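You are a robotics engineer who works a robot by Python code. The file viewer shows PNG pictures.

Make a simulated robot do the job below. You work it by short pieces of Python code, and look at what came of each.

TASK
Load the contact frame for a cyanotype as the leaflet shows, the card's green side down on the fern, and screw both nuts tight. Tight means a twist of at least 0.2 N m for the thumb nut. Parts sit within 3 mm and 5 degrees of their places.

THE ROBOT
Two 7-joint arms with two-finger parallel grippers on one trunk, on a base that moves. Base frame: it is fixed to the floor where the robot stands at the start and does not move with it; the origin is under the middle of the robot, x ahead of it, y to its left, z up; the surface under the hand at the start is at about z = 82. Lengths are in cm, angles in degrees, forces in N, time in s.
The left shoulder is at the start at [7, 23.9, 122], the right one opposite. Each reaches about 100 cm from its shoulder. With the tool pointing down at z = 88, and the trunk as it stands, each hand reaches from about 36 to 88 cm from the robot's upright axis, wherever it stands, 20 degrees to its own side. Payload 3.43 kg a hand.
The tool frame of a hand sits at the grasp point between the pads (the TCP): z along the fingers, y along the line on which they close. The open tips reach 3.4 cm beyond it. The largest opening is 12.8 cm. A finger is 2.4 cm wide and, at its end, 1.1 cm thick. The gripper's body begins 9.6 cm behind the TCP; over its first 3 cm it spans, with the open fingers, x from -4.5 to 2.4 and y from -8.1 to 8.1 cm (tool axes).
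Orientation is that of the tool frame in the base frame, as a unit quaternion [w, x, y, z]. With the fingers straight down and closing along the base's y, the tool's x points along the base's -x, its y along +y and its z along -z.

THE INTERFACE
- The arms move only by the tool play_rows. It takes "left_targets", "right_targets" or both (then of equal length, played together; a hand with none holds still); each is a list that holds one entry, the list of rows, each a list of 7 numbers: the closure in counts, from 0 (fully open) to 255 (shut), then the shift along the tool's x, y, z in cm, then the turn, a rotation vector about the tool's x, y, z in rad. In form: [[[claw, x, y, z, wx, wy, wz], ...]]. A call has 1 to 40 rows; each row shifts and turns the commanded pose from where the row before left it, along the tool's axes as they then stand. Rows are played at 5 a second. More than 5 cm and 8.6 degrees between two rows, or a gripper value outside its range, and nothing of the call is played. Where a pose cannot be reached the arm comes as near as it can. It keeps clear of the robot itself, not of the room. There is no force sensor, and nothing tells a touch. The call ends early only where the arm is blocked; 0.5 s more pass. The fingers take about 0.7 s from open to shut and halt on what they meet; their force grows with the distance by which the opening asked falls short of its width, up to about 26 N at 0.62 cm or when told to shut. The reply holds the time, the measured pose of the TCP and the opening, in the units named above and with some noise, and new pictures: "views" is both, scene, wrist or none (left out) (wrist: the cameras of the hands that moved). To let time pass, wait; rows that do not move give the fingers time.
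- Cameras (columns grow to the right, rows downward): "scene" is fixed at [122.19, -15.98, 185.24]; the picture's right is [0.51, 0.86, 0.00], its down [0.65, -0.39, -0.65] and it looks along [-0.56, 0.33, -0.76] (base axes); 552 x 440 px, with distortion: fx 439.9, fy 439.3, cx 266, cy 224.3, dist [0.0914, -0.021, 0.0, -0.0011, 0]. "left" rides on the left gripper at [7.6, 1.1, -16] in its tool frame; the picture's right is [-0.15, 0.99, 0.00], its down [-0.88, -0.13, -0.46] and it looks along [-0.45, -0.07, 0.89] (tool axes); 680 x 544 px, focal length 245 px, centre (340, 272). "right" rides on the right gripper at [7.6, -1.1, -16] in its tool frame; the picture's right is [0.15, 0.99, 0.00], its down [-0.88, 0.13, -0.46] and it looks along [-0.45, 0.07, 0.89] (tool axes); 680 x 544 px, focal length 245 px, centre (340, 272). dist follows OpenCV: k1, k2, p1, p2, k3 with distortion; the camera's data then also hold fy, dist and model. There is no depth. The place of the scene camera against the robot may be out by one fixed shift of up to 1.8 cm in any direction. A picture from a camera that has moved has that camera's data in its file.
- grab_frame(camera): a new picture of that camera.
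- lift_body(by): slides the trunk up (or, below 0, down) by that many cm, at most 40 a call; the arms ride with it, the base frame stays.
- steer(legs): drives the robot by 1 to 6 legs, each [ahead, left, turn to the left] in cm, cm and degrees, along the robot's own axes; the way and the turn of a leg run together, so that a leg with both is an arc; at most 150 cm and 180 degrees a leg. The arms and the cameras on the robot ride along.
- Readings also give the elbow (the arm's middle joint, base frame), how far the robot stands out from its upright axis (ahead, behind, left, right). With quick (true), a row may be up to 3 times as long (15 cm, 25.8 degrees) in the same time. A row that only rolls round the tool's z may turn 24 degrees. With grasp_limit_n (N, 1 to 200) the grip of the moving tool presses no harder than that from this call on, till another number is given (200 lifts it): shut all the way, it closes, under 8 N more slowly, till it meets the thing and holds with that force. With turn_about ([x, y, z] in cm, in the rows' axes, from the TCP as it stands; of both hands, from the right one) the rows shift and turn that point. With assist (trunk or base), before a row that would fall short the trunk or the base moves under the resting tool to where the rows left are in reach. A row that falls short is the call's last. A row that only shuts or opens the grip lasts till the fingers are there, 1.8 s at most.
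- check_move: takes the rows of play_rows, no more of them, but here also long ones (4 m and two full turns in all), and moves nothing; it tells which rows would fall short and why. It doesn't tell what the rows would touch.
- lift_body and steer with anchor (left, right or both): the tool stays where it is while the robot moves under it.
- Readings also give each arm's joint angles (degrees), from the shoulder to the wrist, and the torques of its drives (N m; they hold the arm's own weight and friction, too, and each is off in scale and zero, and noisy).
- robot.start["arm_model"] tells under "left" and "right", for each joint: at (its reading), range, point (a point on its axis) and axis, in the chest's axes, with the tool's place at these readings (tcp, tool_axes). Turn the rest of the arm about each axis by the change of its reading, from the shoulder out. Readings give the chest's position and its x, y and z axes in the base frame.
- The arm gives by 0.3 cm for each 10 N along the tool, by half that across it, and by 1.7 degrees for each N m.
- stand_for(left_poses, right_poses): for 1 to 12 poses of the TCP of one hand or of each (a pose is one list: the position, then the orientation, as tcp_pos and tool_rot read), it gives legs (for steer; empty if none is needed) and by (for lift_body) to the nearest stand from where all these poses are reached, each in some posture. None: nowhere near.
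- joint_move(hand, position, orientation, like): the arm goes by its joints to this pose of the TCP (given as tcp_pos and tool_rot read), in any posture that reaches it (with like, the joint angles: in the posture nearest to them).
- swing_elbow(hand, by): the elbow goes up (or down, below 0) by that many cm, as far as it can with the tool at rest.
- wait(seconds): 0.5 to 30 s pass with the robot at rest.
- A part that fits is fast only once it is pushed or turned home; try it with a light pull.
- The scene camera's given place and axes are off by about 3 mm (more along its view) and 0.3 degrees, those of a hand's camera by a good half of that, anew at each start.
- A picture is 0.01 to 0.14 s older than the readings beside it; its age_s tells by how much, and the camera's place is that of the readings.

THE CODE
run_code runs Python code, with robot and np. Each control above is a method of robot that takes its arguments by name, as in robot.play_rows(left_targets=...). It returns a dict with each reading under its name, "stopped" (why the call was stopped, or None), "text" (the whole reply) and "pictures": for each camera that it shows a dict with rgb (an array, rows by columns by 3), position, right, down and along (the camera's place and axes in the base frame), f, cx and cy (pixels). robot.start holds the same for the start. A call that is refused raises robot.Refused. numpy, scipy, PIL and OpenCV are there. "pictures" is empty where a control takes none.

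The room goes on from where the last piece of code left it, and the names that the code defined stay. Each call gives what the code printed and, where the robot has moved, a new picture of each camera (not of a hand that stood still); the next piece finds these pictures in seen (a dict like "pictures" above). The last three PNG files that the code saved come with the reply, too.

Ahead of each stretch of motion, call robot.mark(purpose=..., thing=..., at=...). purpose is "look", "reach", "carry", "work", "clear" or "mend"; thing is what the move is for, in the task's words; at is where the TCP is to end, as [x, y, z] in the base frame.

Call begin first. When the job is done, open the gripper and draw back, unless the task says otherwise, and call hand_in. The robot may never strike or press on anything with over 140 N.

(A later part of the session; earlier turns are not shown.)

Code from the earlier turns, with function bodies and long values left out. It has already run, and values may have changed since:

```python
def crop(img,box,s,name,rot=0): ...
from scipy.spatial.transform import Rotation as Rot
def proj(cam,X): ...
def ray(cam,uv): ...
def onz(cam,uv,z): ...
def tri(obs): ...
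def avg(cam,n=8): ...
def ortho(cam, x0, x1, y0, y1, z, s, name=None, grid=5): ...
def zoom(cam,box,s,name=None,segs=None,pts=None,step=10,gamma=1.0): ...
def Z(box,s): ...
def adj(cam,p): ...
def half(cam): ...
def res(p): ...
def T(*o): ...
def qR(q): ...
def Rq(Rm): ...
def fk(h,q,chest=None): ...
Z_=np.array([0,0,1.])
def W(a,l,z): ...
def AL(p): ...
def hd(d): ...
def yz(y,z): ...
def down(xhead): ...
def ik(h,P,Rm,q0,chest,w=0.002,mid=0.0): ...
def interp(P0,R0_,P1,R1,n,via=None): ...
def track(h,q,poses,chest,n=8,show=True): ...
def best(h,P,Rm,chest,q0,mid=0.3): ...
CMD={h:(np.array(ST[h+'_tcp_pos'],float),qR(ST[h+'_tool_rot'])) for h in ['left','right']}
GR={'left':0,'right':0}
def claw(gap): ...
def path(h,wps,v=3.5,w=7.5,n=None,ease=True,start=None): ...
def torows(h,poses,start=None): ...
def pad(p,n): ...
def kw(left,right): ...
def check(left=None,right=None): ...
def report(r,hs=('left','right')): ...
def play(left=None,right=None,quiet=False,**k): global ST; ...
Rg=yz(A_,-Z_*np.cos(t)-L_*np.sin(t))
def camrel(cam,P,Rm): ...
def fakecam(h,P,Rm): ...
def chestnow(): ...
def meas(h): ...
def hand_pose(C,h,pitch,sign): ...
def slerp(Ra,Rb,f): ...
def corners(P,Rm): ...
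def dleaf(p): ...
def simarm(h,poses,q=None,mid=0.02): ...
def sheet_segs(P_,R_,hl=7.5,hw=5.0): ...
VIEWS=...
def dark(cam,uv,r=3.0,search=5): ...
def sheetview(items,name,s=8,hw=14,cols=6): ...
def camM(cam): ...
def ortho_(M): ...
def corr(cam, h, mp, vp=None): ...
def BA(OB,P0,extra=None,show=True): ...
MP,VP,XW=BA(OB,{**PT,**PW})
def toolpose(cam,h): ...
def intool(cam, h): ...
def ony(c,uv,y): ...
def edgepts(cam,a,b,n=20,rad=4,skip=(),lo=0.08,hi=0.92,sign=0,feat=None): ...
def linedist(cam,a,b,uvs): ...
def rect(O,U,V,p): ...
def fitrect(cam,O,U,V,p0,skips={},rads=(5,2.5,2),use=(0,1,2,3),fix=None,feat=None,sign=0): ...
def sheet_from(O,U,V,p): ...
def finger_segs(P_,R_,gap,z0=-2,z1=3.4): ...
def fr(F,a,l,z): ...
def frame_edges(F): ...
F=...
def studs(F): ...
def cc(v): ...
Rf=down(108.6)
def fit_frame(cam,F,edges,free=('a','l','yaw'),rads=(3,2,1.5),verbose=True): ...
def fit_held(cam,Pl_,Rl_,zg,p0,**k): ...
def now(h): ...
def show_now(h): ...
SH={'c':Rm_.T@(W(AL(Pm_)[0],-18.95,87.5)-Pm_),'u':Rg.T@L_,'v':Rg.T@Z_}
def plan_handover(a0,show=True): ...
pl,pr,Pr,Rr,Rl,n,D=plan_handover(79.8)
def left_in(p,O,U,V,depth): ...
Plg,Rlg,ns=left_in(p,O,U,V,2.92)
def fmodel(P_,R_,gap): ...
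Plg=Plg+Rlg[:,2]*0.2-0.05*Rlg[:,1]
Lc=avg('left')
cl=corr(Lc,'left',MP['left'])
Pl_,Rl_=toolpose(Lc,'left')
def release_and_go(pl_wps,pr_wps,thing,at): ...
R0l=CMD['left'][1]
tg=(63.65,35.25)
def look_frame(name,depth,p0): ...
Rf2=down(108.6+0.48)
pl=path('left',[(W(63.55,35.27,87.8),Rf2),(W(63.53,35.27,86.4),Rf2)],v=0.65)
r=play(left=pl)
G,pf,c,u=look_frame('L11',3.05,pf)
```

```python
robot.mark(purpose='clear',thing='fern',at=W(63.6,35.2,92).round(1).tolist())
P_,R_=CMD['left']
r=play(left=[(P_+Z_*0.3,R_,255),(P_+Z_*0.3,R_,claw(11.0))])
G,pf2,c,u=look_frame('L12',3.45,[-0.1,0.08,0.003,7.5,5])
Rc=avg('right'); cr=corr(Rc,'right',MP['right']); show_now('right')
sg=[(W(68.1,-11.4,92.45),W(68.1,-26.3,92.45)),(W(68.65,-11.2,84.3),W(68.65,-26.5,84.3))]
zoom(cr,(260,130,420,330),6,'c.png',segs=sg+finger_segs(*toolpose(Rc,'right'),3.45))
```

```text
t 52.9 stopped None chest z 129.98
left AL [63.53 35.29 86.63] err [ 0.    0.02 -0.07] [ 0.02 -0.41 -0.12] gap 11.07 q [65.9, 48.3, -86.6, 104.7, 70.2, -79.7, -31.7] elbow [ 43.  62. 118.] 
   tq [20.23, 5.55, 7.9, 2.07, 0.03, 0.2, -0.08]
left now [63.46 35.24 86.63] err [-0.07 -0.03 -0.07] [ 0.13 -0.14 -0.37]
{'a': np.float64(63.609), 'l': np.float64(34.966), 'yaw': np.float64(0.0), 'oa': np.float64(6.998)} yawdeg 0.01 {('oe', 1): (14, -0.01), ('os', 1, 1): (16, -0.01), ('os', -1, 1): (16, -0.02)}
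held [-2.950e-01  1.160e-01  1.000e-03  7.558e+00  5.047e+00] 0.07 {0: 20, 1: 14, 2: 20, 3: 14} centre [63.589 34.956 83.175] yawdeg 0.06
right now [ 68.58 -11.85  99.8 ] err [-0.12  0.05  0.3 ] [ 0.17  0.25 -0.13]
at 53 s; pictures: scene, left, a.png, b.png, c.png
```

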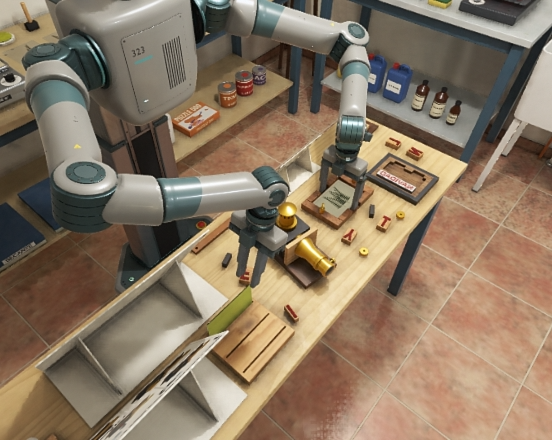

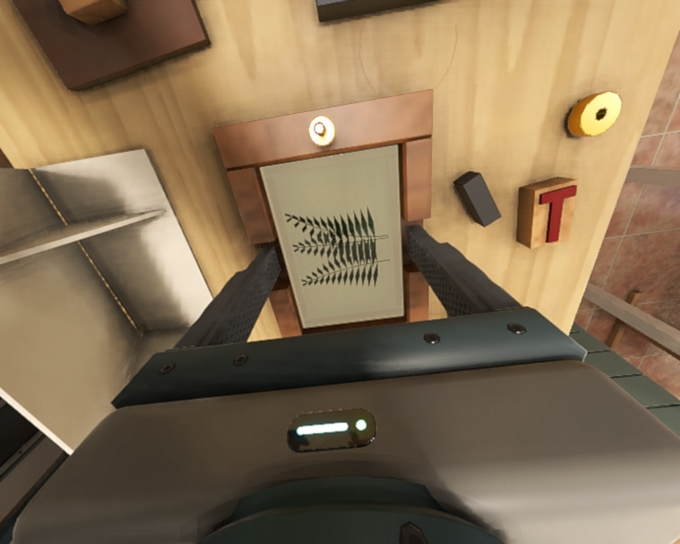

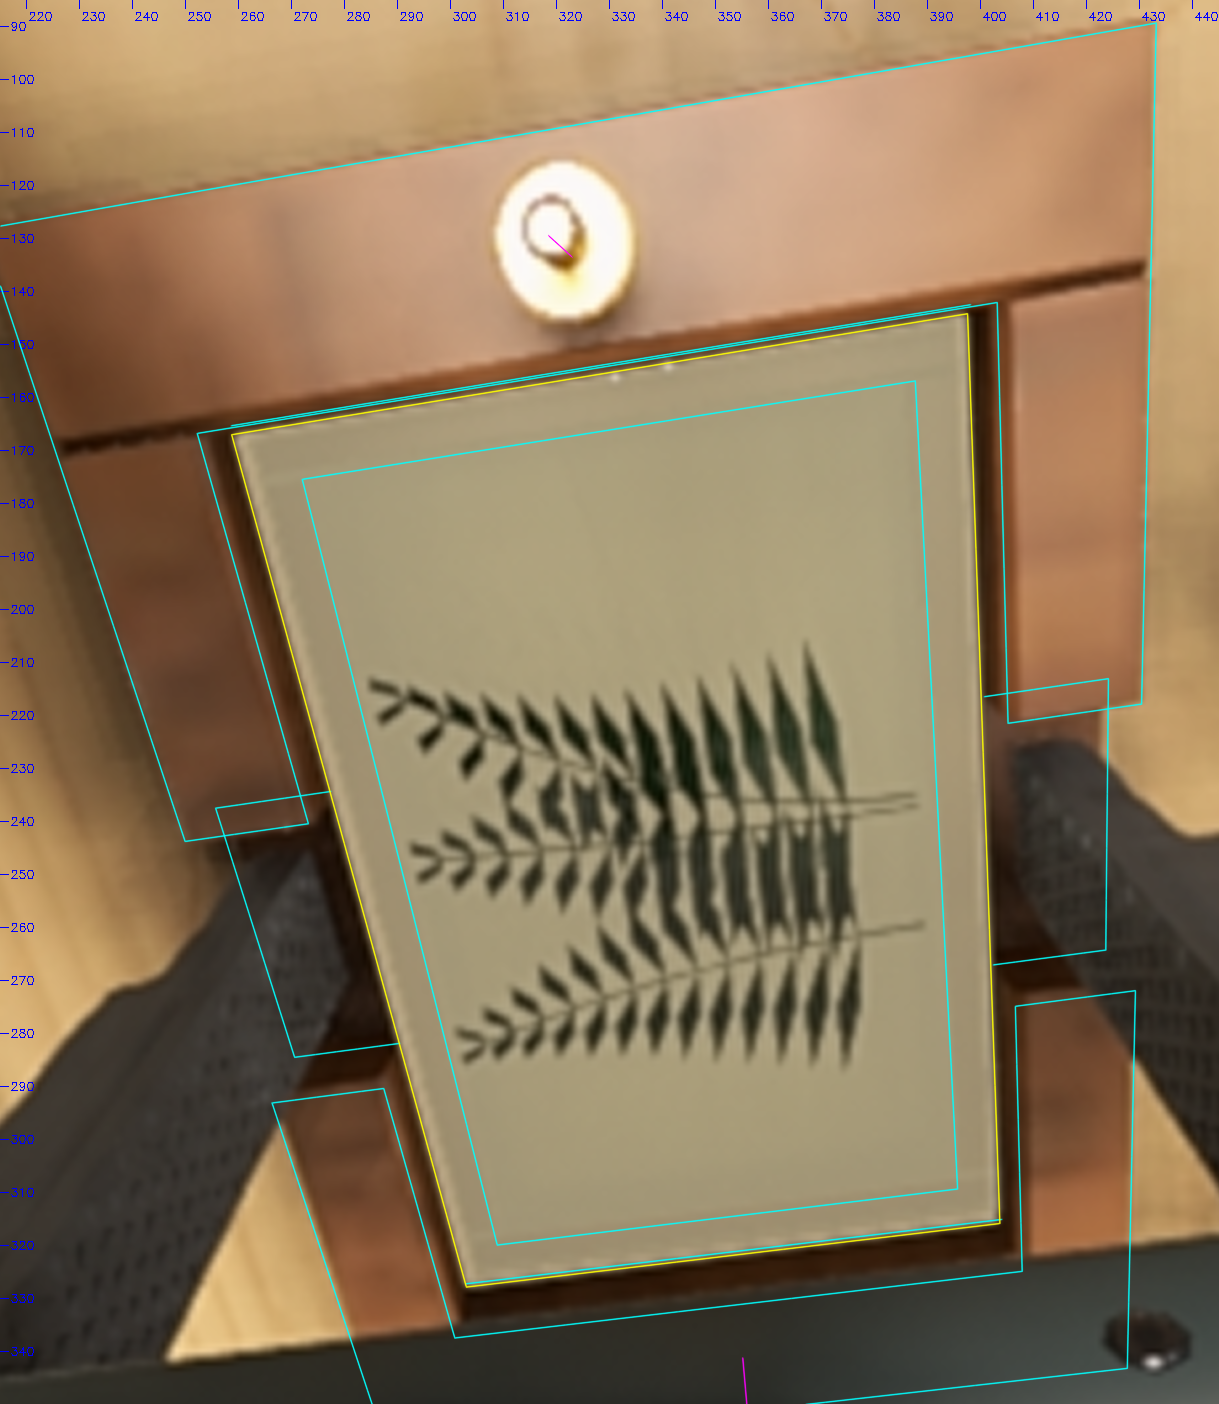

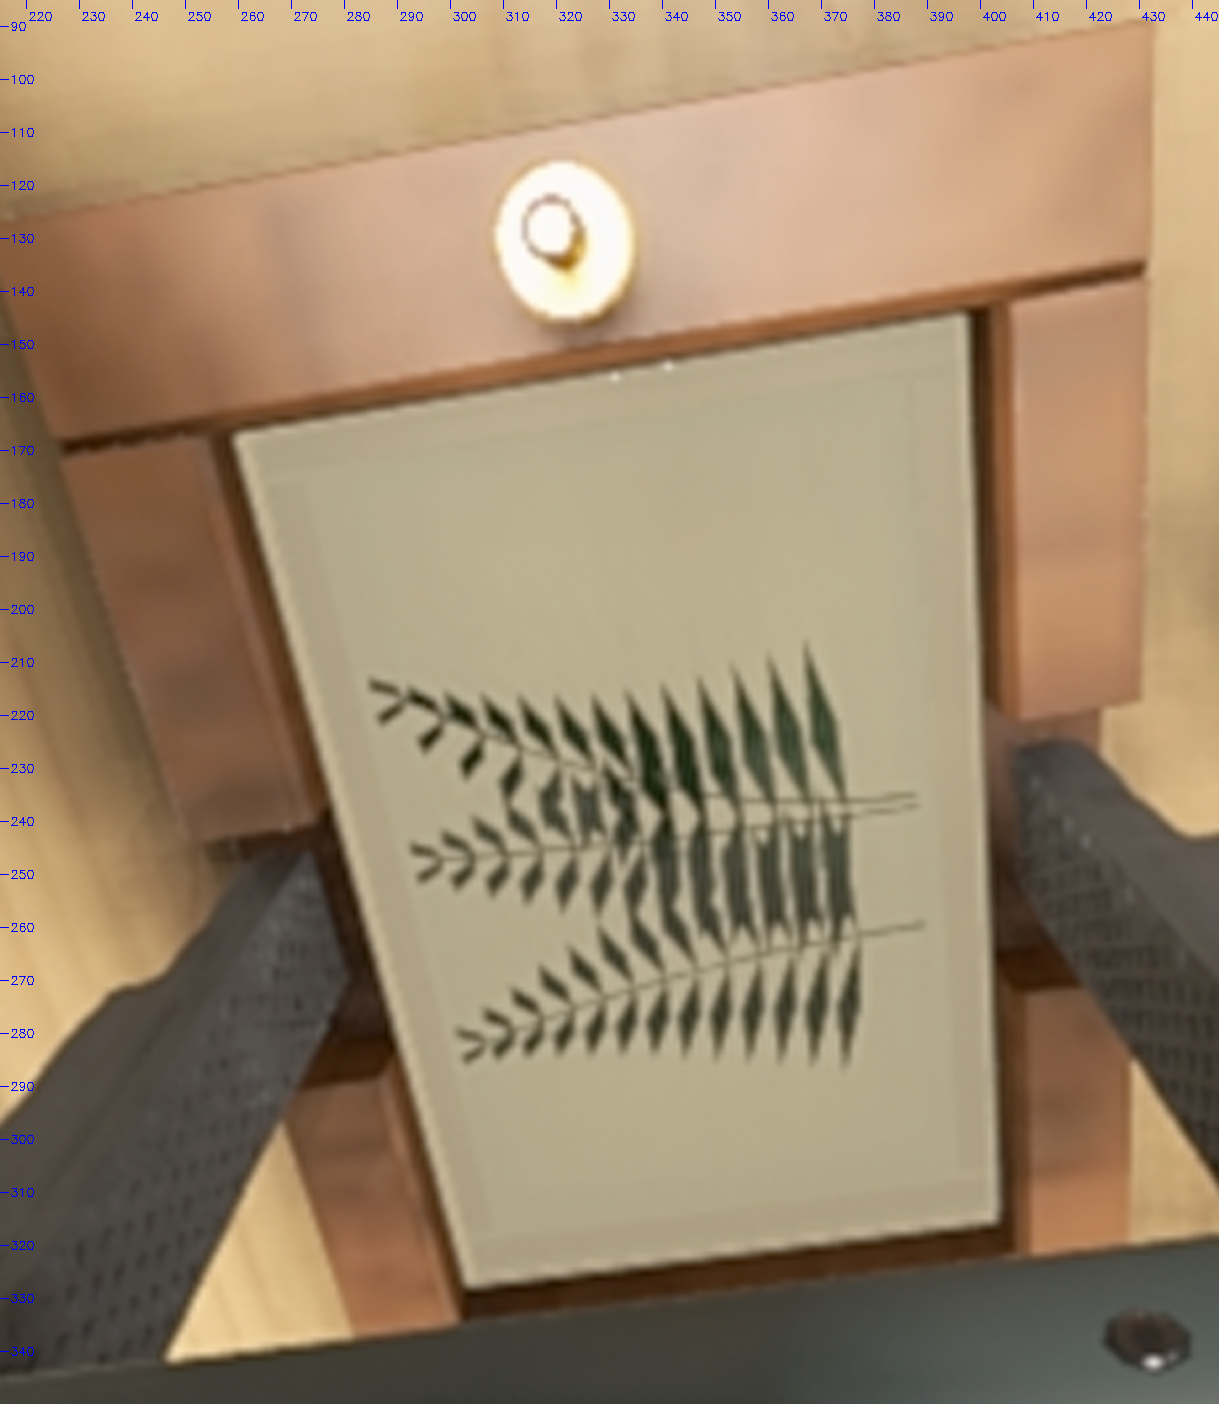

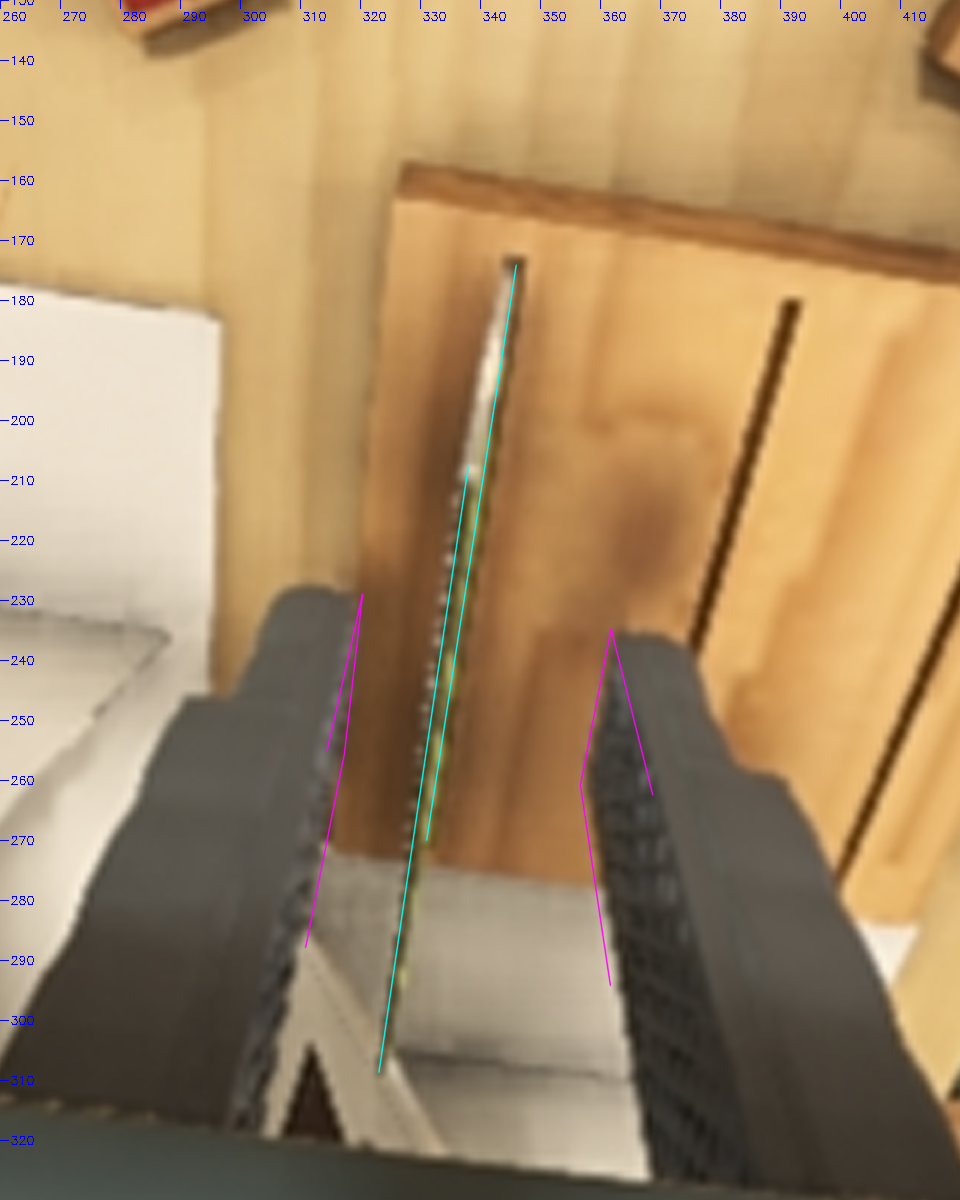

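```python
robot.mark(purpose='reach',thing='card',at=W(68.7,-13.8,92.8).round(1).tolist())
Pg=W(68.76,-13.75,92.75)
pr=path('right',[(Pg,Rg,claw(2.4))],v=2.5)
pl=path('left',[(W(63.55,35.25,92),Rf,claw(11.2))],n=len(pr))
pr+=[(Pg,Rg,255)]
print(simarm('right',pr))
r=play(left=pl,right=pr); show_now('right')
Rd=avg('right',4); Pm_,Rm_=toolpose(Rd,'right')
zoom(corr(Rd,'right',MP['right']),(260,130,420,330),6,'a.png',segs=sheet_segs(Pm_,Rm_))
pl,pr,Pr,Rr,Rl,n,D=plan_handover(68.76)
```

```text
(array([  88.55188842,   29.4480125 , -110.55087993,   94.72098161,
        -99.39110084,   82.77197749,  -22.66176471]), array([ 52.95088094, -34.90672353, 127.78989683]), np.float64(12.484448011963645), np.float64(2.3199828655685075e-05))
t 55.1 stopped None chest z 129.49
left AL [63.74 35.23 92.03] err [ 0.19 -0.02  0.03] [ 0.12  0.23 -0.05] gap 11.2 q [71.3, 49.5, -85.8, 107.9, 75.3, -84.3, -31.1] elbow [ 43.  62. 120.] 
   tq [20.82, 3.91, 7.97, 1.83, -0.03, 0.09, -0.03]
right AL [ 68.7  -13.96  92.97] err [-0.06 -0.21  0.22] [-0.    0.37 -0.26] gap 0.16 q [90.3, 30.0, -111.8, 96.0, -98.1, 82.4, -22.3] elbow [ 53. -35. 129.] 
   tq [24.97, -0.46, 7.61, 0.37, -0.09, 0.19, 0.05]
right now [ 68.47 -13.78  92.89] err [-0.29 -0.03  0.14] [-0.15  0.41 -0.16]
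22 22 (array([  93.62591524,   22.5676069 ,  -98.01611674,  106.55869949,
       -105.03293714,   34.50189313,  111.33293334]), array([ 55.00472664, -29.8708259 , 131.55978046]), np.float64(13.425756039205814), np.float64(0.0009731539868120828)) (array([ 82.82636845,  50.82963528, -75.23724807,  89.38446124,
       122.90008281, -84.85882525,   5.61236724]), array([ 44.09086139,  62.75488991, 126.7249019 ]), np.float64(51.285827553587595), np.float64(6.312195210471189e-05))
[[46. 47. 48. 48. 48. 47. 44. 41. 38. 36. 33. 30. 27. 25. 22. 20. 17. 14.
  11.  8.  5.  4.]
 [ 3.  3.  3.  3.  4.  6.  9.  9.  8.  8.  9. 10. 13. 16. 20. 23. 26. 30.
  33. 35. 35. 36.]
 [23. 23. 23. 23. 22. 21. 18. 17. 16. 15. 14. 13. 10.  8.  7.  8. 11. 14.
  16. 18. 19. 20.]]
every row is in reach
at 55 s; pictures: scene, right, left, a.png
```

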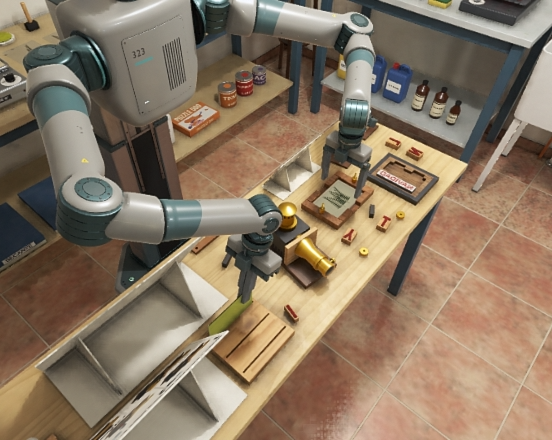

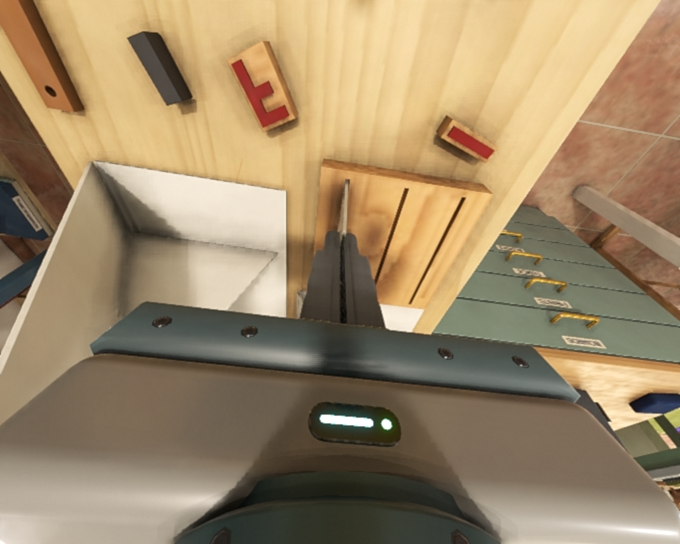

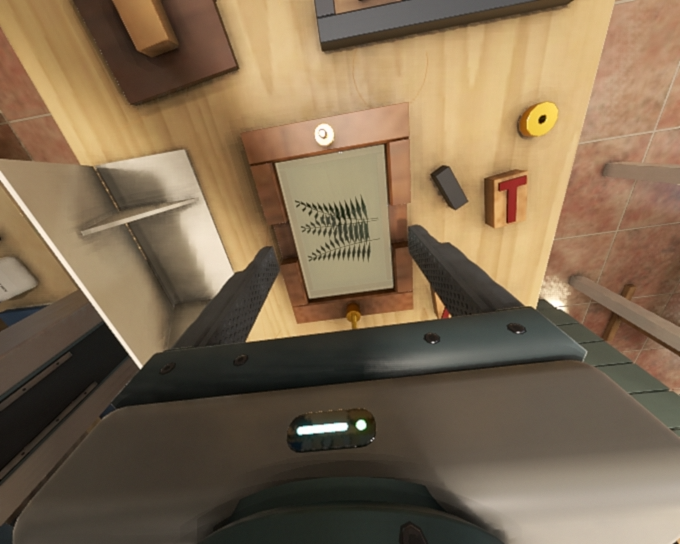

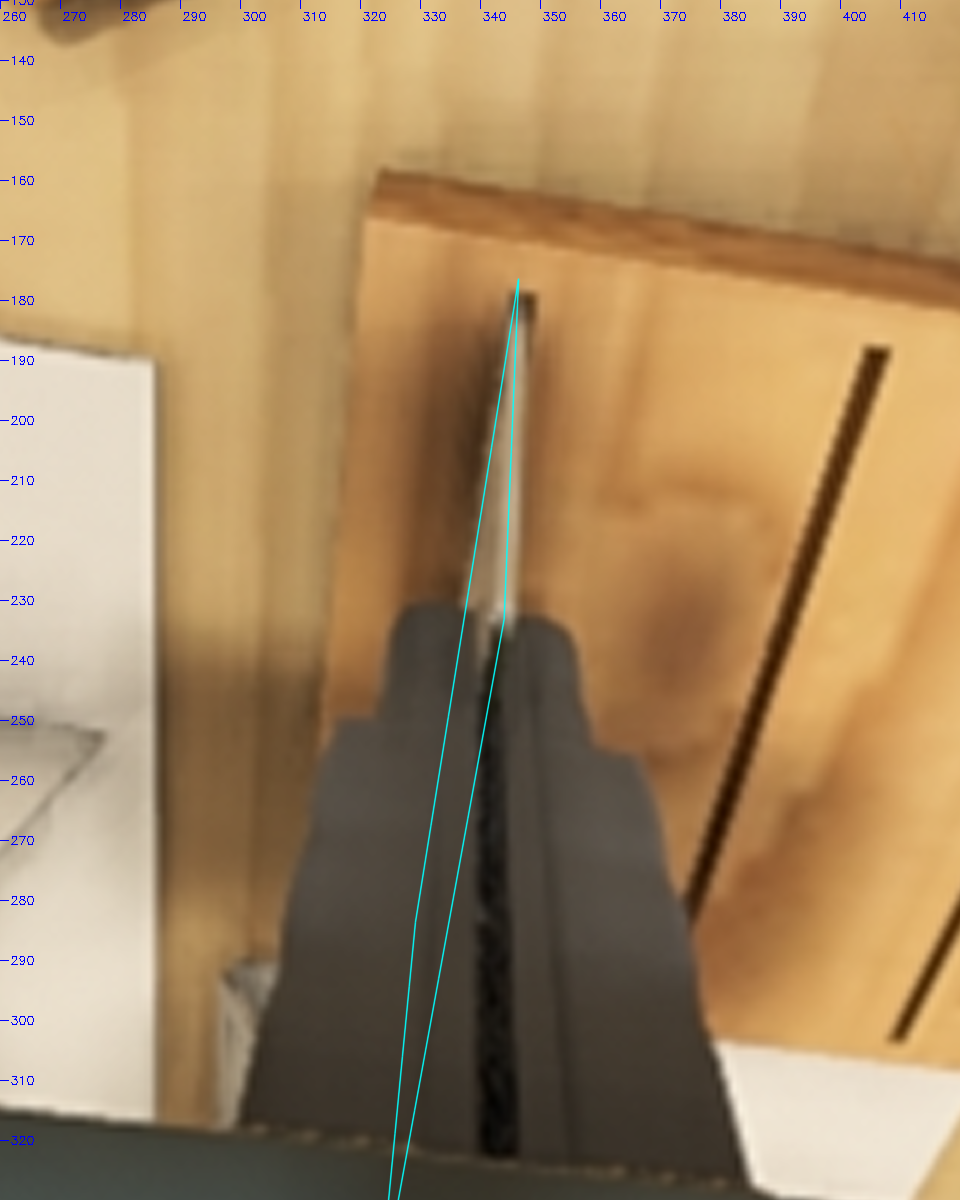

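```python
robot.mark(purpose='carry',thing='card',at=Pr.round(1).tolist())
r=play(left=pl,right=pr); show_now('left'); show_now('right')
La=avg('left'); Ra=avg('right',3)
cl=corr(La,'left',MP['left']); Pm_,Rm_=toolpose(Ra,'right')
O=Pm_+Rm_@SH['c']; U=Rm_@SH['u']; V=Rm_@SH['v']
p,e,ne=fitrect(cl,O,U,V,[0.,0.1,0,7.35,4.9],skips={3:[(0.6,1.0)]},rads=(4,2,1.5)); print(p.round(3),np.degrees(p[2]),e,ne)
zoom(cl,(220,110,460,350),5,'a.png',segs=rect(O,U,V,p))
```

```text
t 60.1 stopped None chest z 129.56
left AL [ 67.48  30.52 113.71] err [-0.04  0.01  0.04] [-0.09  0.3  -0.27] gap 12.38 q [81.4, 50.6, -72.7, 90.1, 121.9, -86.0, 6.8] elbow [ 44.  63. 126.] 
   tq [23.13, 2.81, 8.28, 0.94, 0.76, 0.46, -0.06]
right AL [ 67.69  20.06 112.36] err [-0.17  0.    0.13] [-0.29  0.25 -0.31] gap 0.16 q [98.6, 22.2, -104.1, 107.7, -105.4, 29.6, 115.4] elbow [ 55. -30. 135.] 
   tq [25.09, -0.17, 10.07, -0.8, -0.34, -0.87, -0.05]
left now [ 67.44  30.54 113.76] err [-0.08  0.03  0.09] [ 0.08  0.32 -0.4 ]
right now [ 67.88  20.17 112.46] err [0.01 0.11 0.23] [-0.18  0.11 -0.15]
[-6.700e-02  3.600e-02  3.000e-03  7.471e+00  4.990e+00] 0.1988758679937762 0.06857472733404481 {0: 20, 1: 20, 2: 20, 3: 12}
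at 60 s; pictures: scene, right, left, a.png
```

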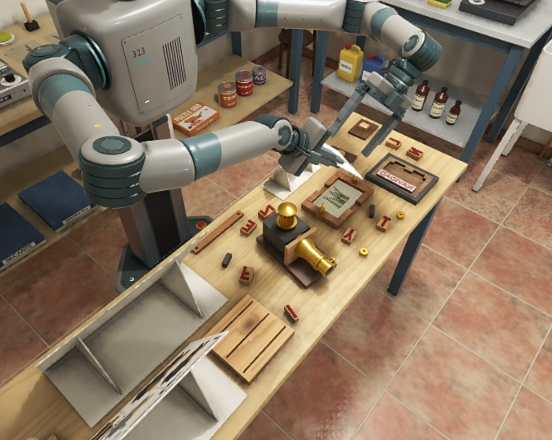

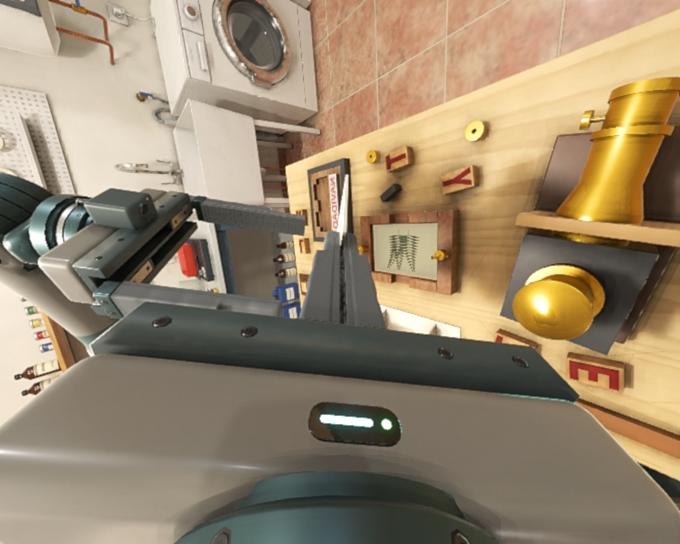

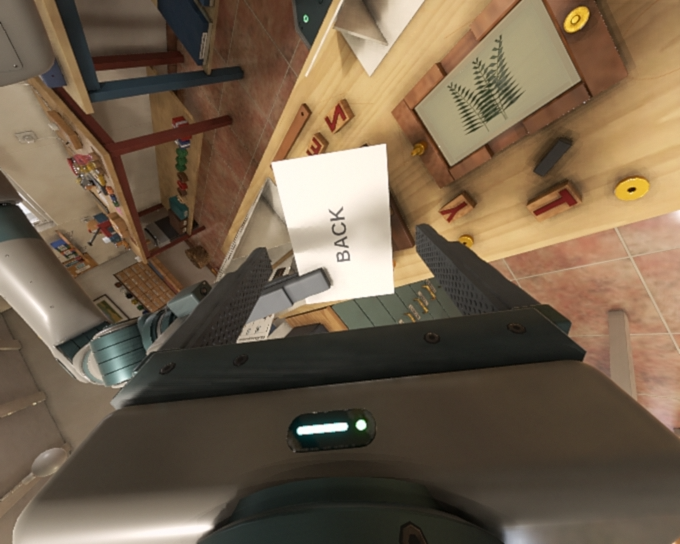

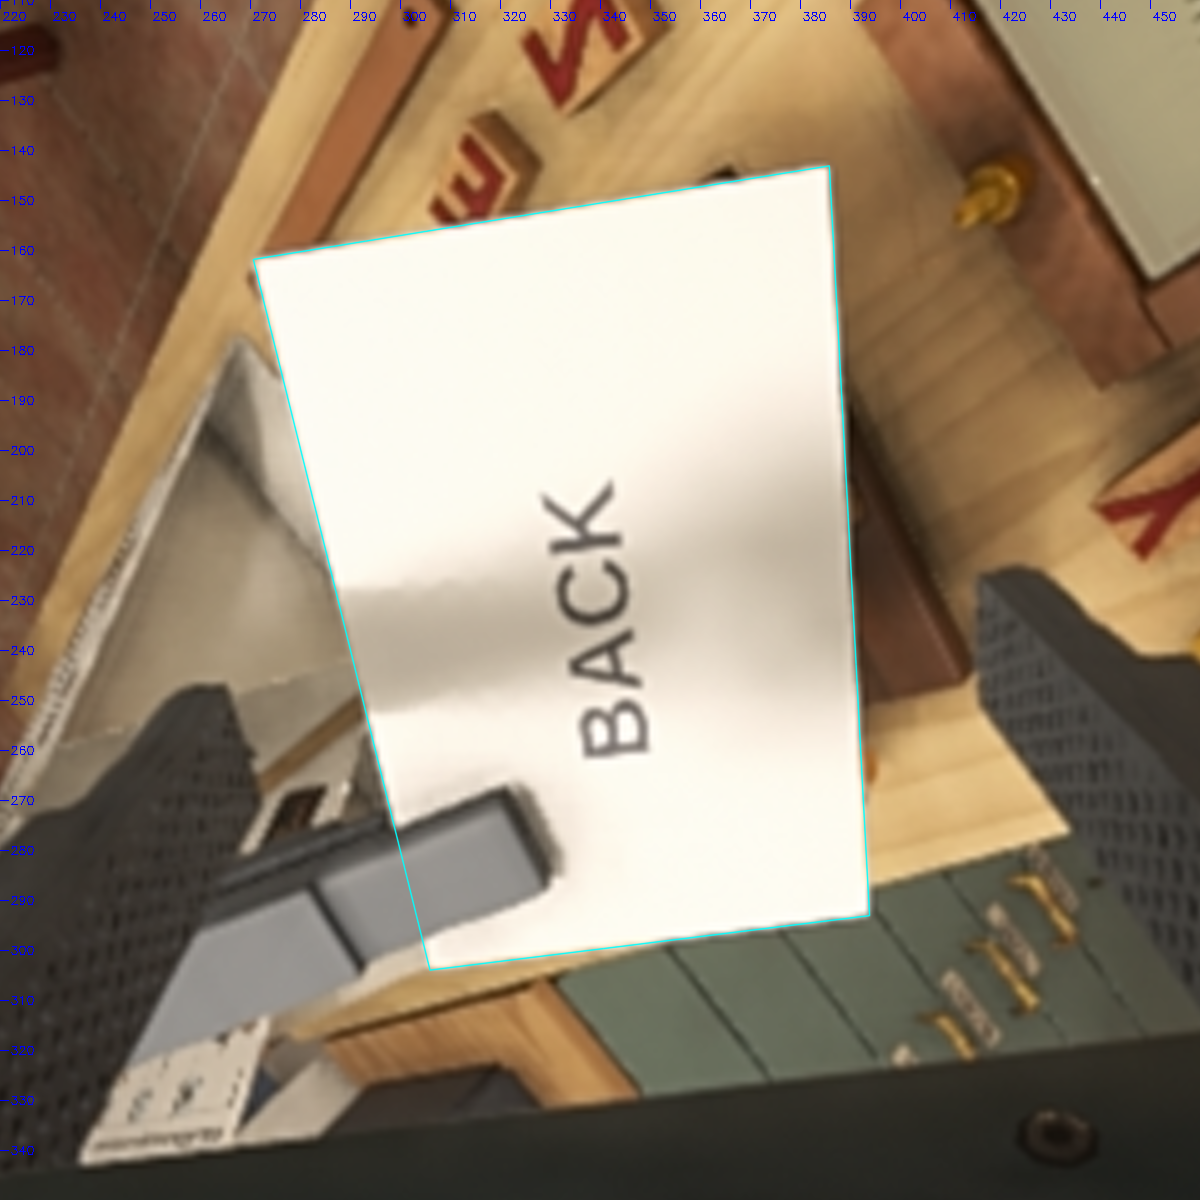

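```python
Pl_,Rl_=toolpose(La,'left')
Cs,us,vs=sheet_from(O,U,V,p)
sc=12.5/(p[3]+p[4]-0.04)
Cs=cl['position']+(Cs-cl['position'])*sc
rel=Rl_.T@(Cs-Pl_); urel=Rl_.T@us; urel*=np.sign(urel[0]); nrel=Rl_.T@np.cross(us,vs); nrel*=np.sign(nrel[2])
print(sc,rel.round(2),urel.round(4),nrel.round(4))
P_,R_=CMD['left']
yawc=np.arctan2(urel[1],urel[0])+0.003
Rlg=R_@Rot.from_rotvec([0,0,yawc]).as_matrix()
Plg=P_+R_@(rel-np.array([0.0,0.08,3.02]))
robot.mark(purpose='reach',thing='card',at=Plg.round(1).tolist())
pl=path('left',[(Plg-Rlg[:,2]*1.5,Rlg,claw(11.6)),(Plg,Rlg,claw(11.2))],v=1.8)
check(left=pl)
r=play(left=pl)
Lb=avg('left'); cl=corr(Lb,'left',MP['left']); Pl_,Rl_=toolpose(Lb,'left')
pf,_,_=fit_held(cl,Pl_,Rl_,3.02,[0,0.08,0,7.5,5],rads=(3,2,1.5))
zoom(cl,(220,110,460,350),5,'a.png',segs=rect(Pl_+Rl_[:,2]*3.02,Rl_[:,0],Rl_[:,1],pf)+finger_segs(Pl_,Rl_,r['left_finger_gap']))
Rb=avg('right'); cr=corr(Rb,'right',MP['right']); Pm_,Rm_=toolpose(Rb,'right')
zoom(cr,(220,180,370,260),9,'b.png',segs=fmodel(Pl_,Rl_,r['left_finger_gap'])+sheet_segs(Pm_,Rm_),gamma=0.8)
print('plane depth by readings', (Rl_.T@(Pm_+Rm_@SH['c']-Pl_)).round(2))
```

```text
1.0063433939274886 [-0.11 -0.01  7.39] [1.     0.0033 0.0071] [-0.0071 -0.0013  1.    ]
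every row is in reach
t 62.2 stopped None chest z 129.56
left AL [ 66.73  27.84 110.34] err [ 0.06  0.11 -0.05] [-0.26  0.06 -0.06] gap 11.18 q [78.1, 49.6, -73.3, 93.6, 119.2, -81.2, 8.3] elbow [ 44.  62. 125.] 
   tq [22.3, 3.17, 8.65, 0.97, 0.65, 0.41, -0.01]
held [-3.600e-02  3.200e-02 -5.000e-03  7.529e+00  5.026e+00] 0.09 {0: 20, 1: 10, 2: 20, 3: 14} centre [ 66.162  25.902 108.217] yawdeg 59.57
plane depth by readings [0.18 0.13 2.93]
at 62 s; pictures: scene, left, a.png, b.png
```

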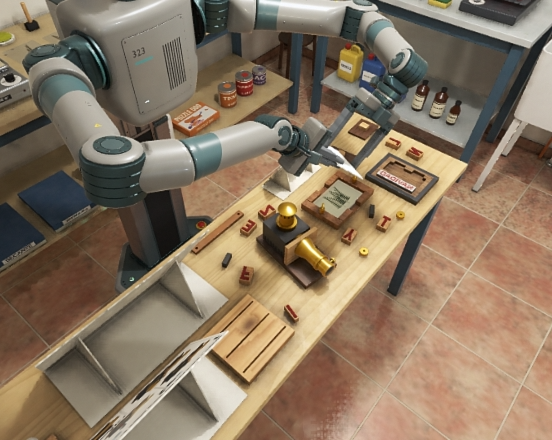

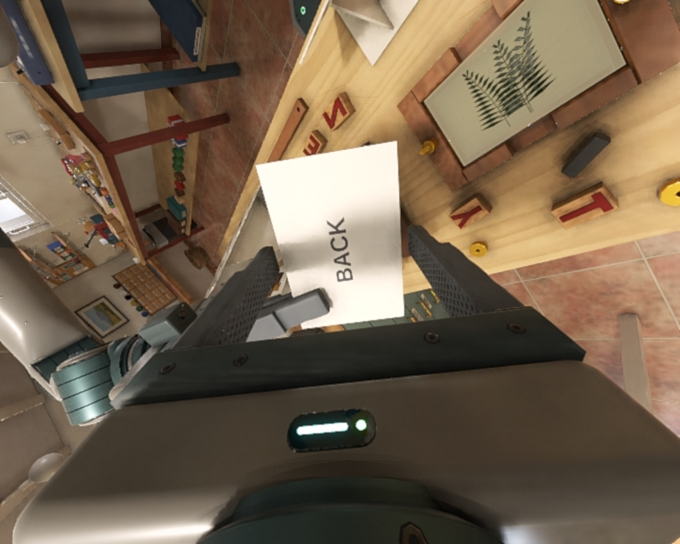

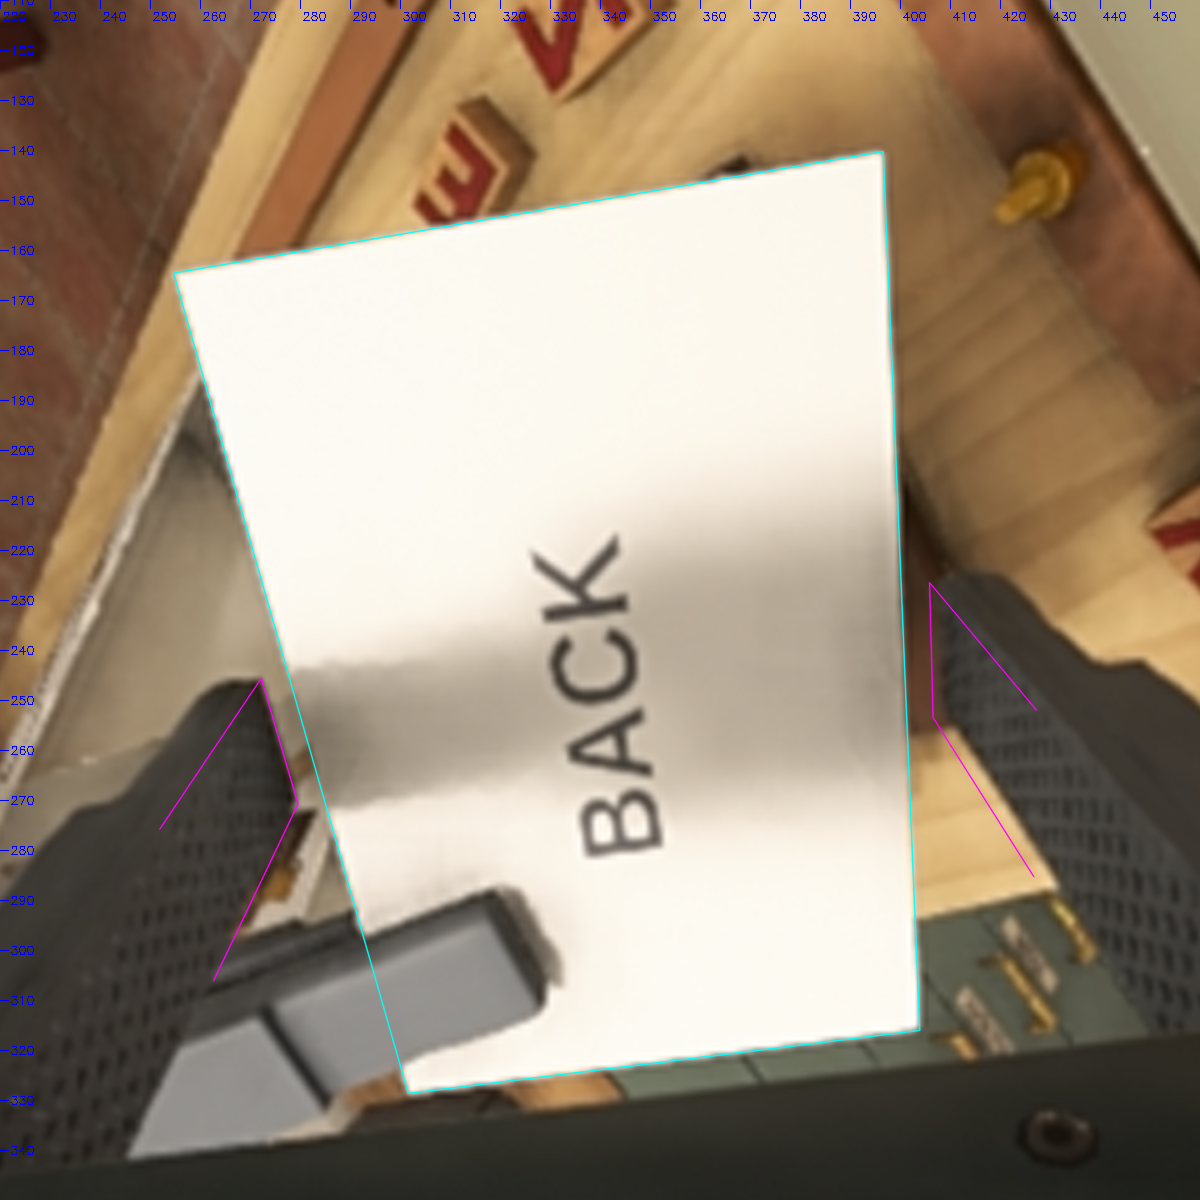

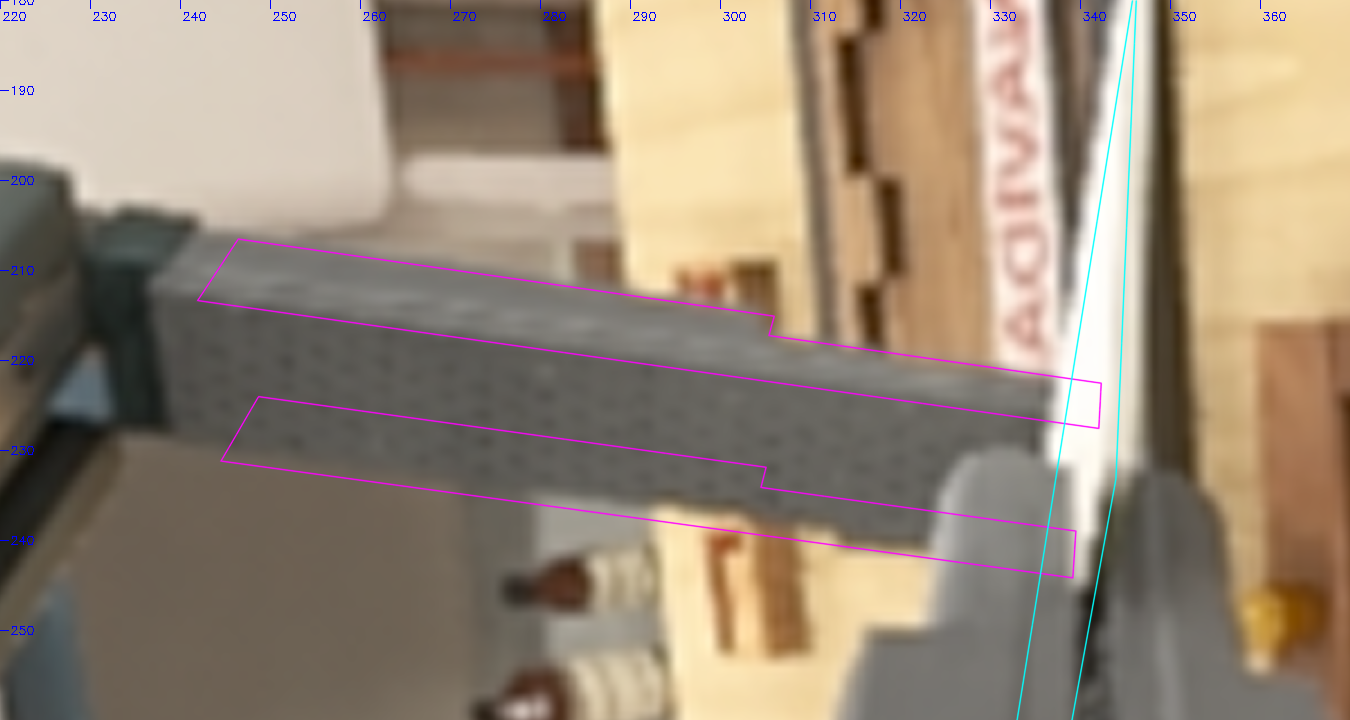

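```python
Plg=Plg-0.04*Rlg[:,1]
r=play(left=[(Plg,Rlg,255)],grasp_limit_n=10)
Lc=avg('left'); cl=corr(Lc,'left',MP['left']); Pl_,Rl_=toolpose(Lc,'left')
pf,_,_=fit_held(cl,Pl_,Rl_,3.02,[0,0.08,0,7.5,5],rads=(3,2,1.5))
for xh in (108.6,-71.4):
    Rb_=down(xh); st_=(CMD['right'][0]-CMD['right'][1][:,2]*6,CMD['right'][1])
    pa=path('right',[(W(54,7,113),slerp(st_[1],Rb_,0.6)),(W(43.9,0.6,100),Rb_),(W(43.9,0.6,85.8),Rb_)],start=st_)
    q,el,cl_,we=simarm('right',pa); print(xh,len(pa),q.round(0),el.round(0),round(cl_,1),round(we,2))
    pb=path('right',[(W(44,3,100),Rb_),(W(52,22,106),Rb_),(W(63.6,35,98),Rb_),(W(63.6,35,89),Rb_)],start=pa[-1][:2])
    q,el,cl_,we=simarm('right',pb,q); print('   ',len(pb),q.round(0),el.round(0),round(cl_,1),round(we,2))
```

```text
t 63.4 stopped None chest z 129.56
left AL [ 66.7   27.82 110.37] err [ 0.04  0.11 -0.05] [-0.08  0.1  -0.08] gap 9.91 q [78.2, 49.6, -73.2, 93.7, 119.2, -81.2, 8.4] elbow [ 44.  63. 124.] 
   tq [22.35, 2.4, 8.74, 0.78, 0.83, 0.39, -0.01]
held [-4.700e-02  7.100e-02 -6.000e-03  7.524e+00  5.023e+00] 0.11 {0: 20, 1: 11, 2: 20, 3: 14} centre [ 66.151  25.903 108.221] yawdeg 59.62
108.6 21 [  83.   20. -121.  129. -118.   70.   26.] [ 55. -29. 123.] 10.2 0.0
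    20 [  71.  -23.  -90.   49. -108.   84.  -17.] [ 50.   3. 117.] 11.7 0.51
-71.4 17 [  34.   23.  -65.  129. -135.  115.  172.] [ 38. -31.  97.] 8.2 6.88
    20 [  71.  -23.  -90.   49. -108.   84.  163.] [ 50.   3. 117.] 5.8 9.18
at 63 s; pictures: scene, left
```

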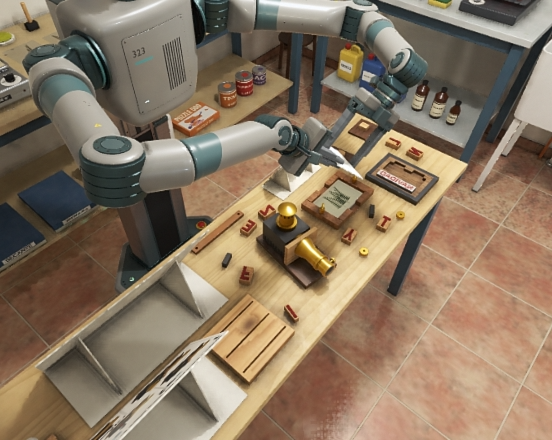

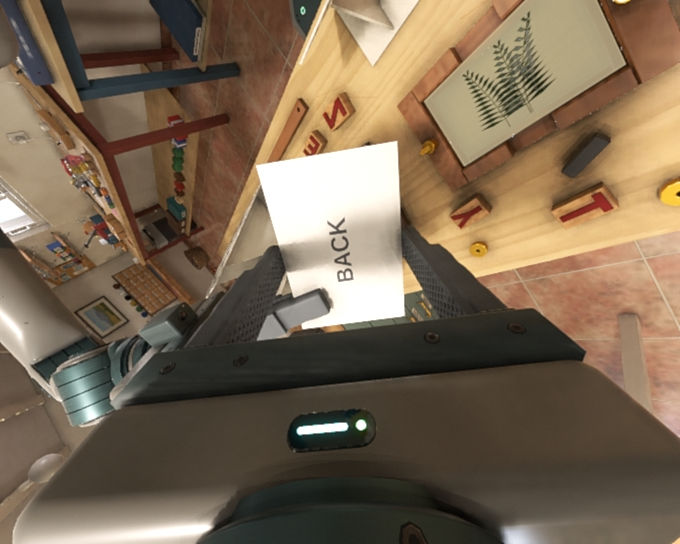

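```python
R0l=CMD['left'][1]
tg=(63.58,35.15); Rf3=down(108.6-0.1)
r=release_and_go([(W(64.5,33.5,103),slerp(R0l,Rf3,0.7)),(W(*tg,96),Rf3),(W(*tg,91.5),Rf3),(W(*tg,88.4),Rf3)],
  [(W(74,-3,118),Rr,claw(3.0))],'card',W(*tg,86.8).round(1).tolist())
G,pf,c,u=look_frame('L13',3.02,pf)
```

```text
left gap 9.91 right gap 3.06
14 7 (array([ 94.94878985,  46.7543886 , -92.31311524, 100.77275889,
       -66.81352254,  43.77156762,  63.896122  ]), array([ 45.6760418 , -45.30930991, 132.5836445 ]), np.float64(24.479470803499694), np.float64(0.00040428235639615033))
every row is in reach
t 69.3 stopped None chest z 129.64
left AL [63.55 34.88 88.31] err [-0.03 -0.27 -0.09] [-0.07  0.09 -0.2 ] gap 9.91 q [69.8, 48.6, -89.3, 106.0, 72.9, -79.7, -31.2] elbow [ 43.  62. 119.] 
   tq [20.95, 5.17, 8.08, 1.79, -0.03, 0.17, -0.05]
right AL [ 73.97  -3.06 118.17] err [-0.03 -0.06  0.17] [-0.09  0.02 -0.26] gap 3.06 q [97.6, 47.3, -94.9, 101.8, -65.4, 42.6, 64.1] elbow [ 45. -45. 134.] 
   tq [23.72, -1.89, 9.94, -0.49, 0.15, -0.81, -0.11]
left now [63.36 34.92 88.54] err [-0.22 -0.23  0.14] [-0.09  0.15 -0.39]
{'a': np.float64(63.544), 'l': np.float64(35.013), 'yaw': np.float64(0.001), 'oa': np.float64(7.05)} yawdeg 0.05 {('oe', 1): (15, 0.01), ('os', 1, 1): (16, 0.02), ('os', -1, 1): (13, 0.06)}
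held [-5.200e-02  7.700e-02 -6.000e-03  7.518e+00  5.034e+00] 0.06 {0: 20, 1: 14, 2: 20, 3: 14} centre [63.428 34.864 85.521] yawdeg -0.12
at 69 s; pictures: scene, right, left, a.png, b.png
```

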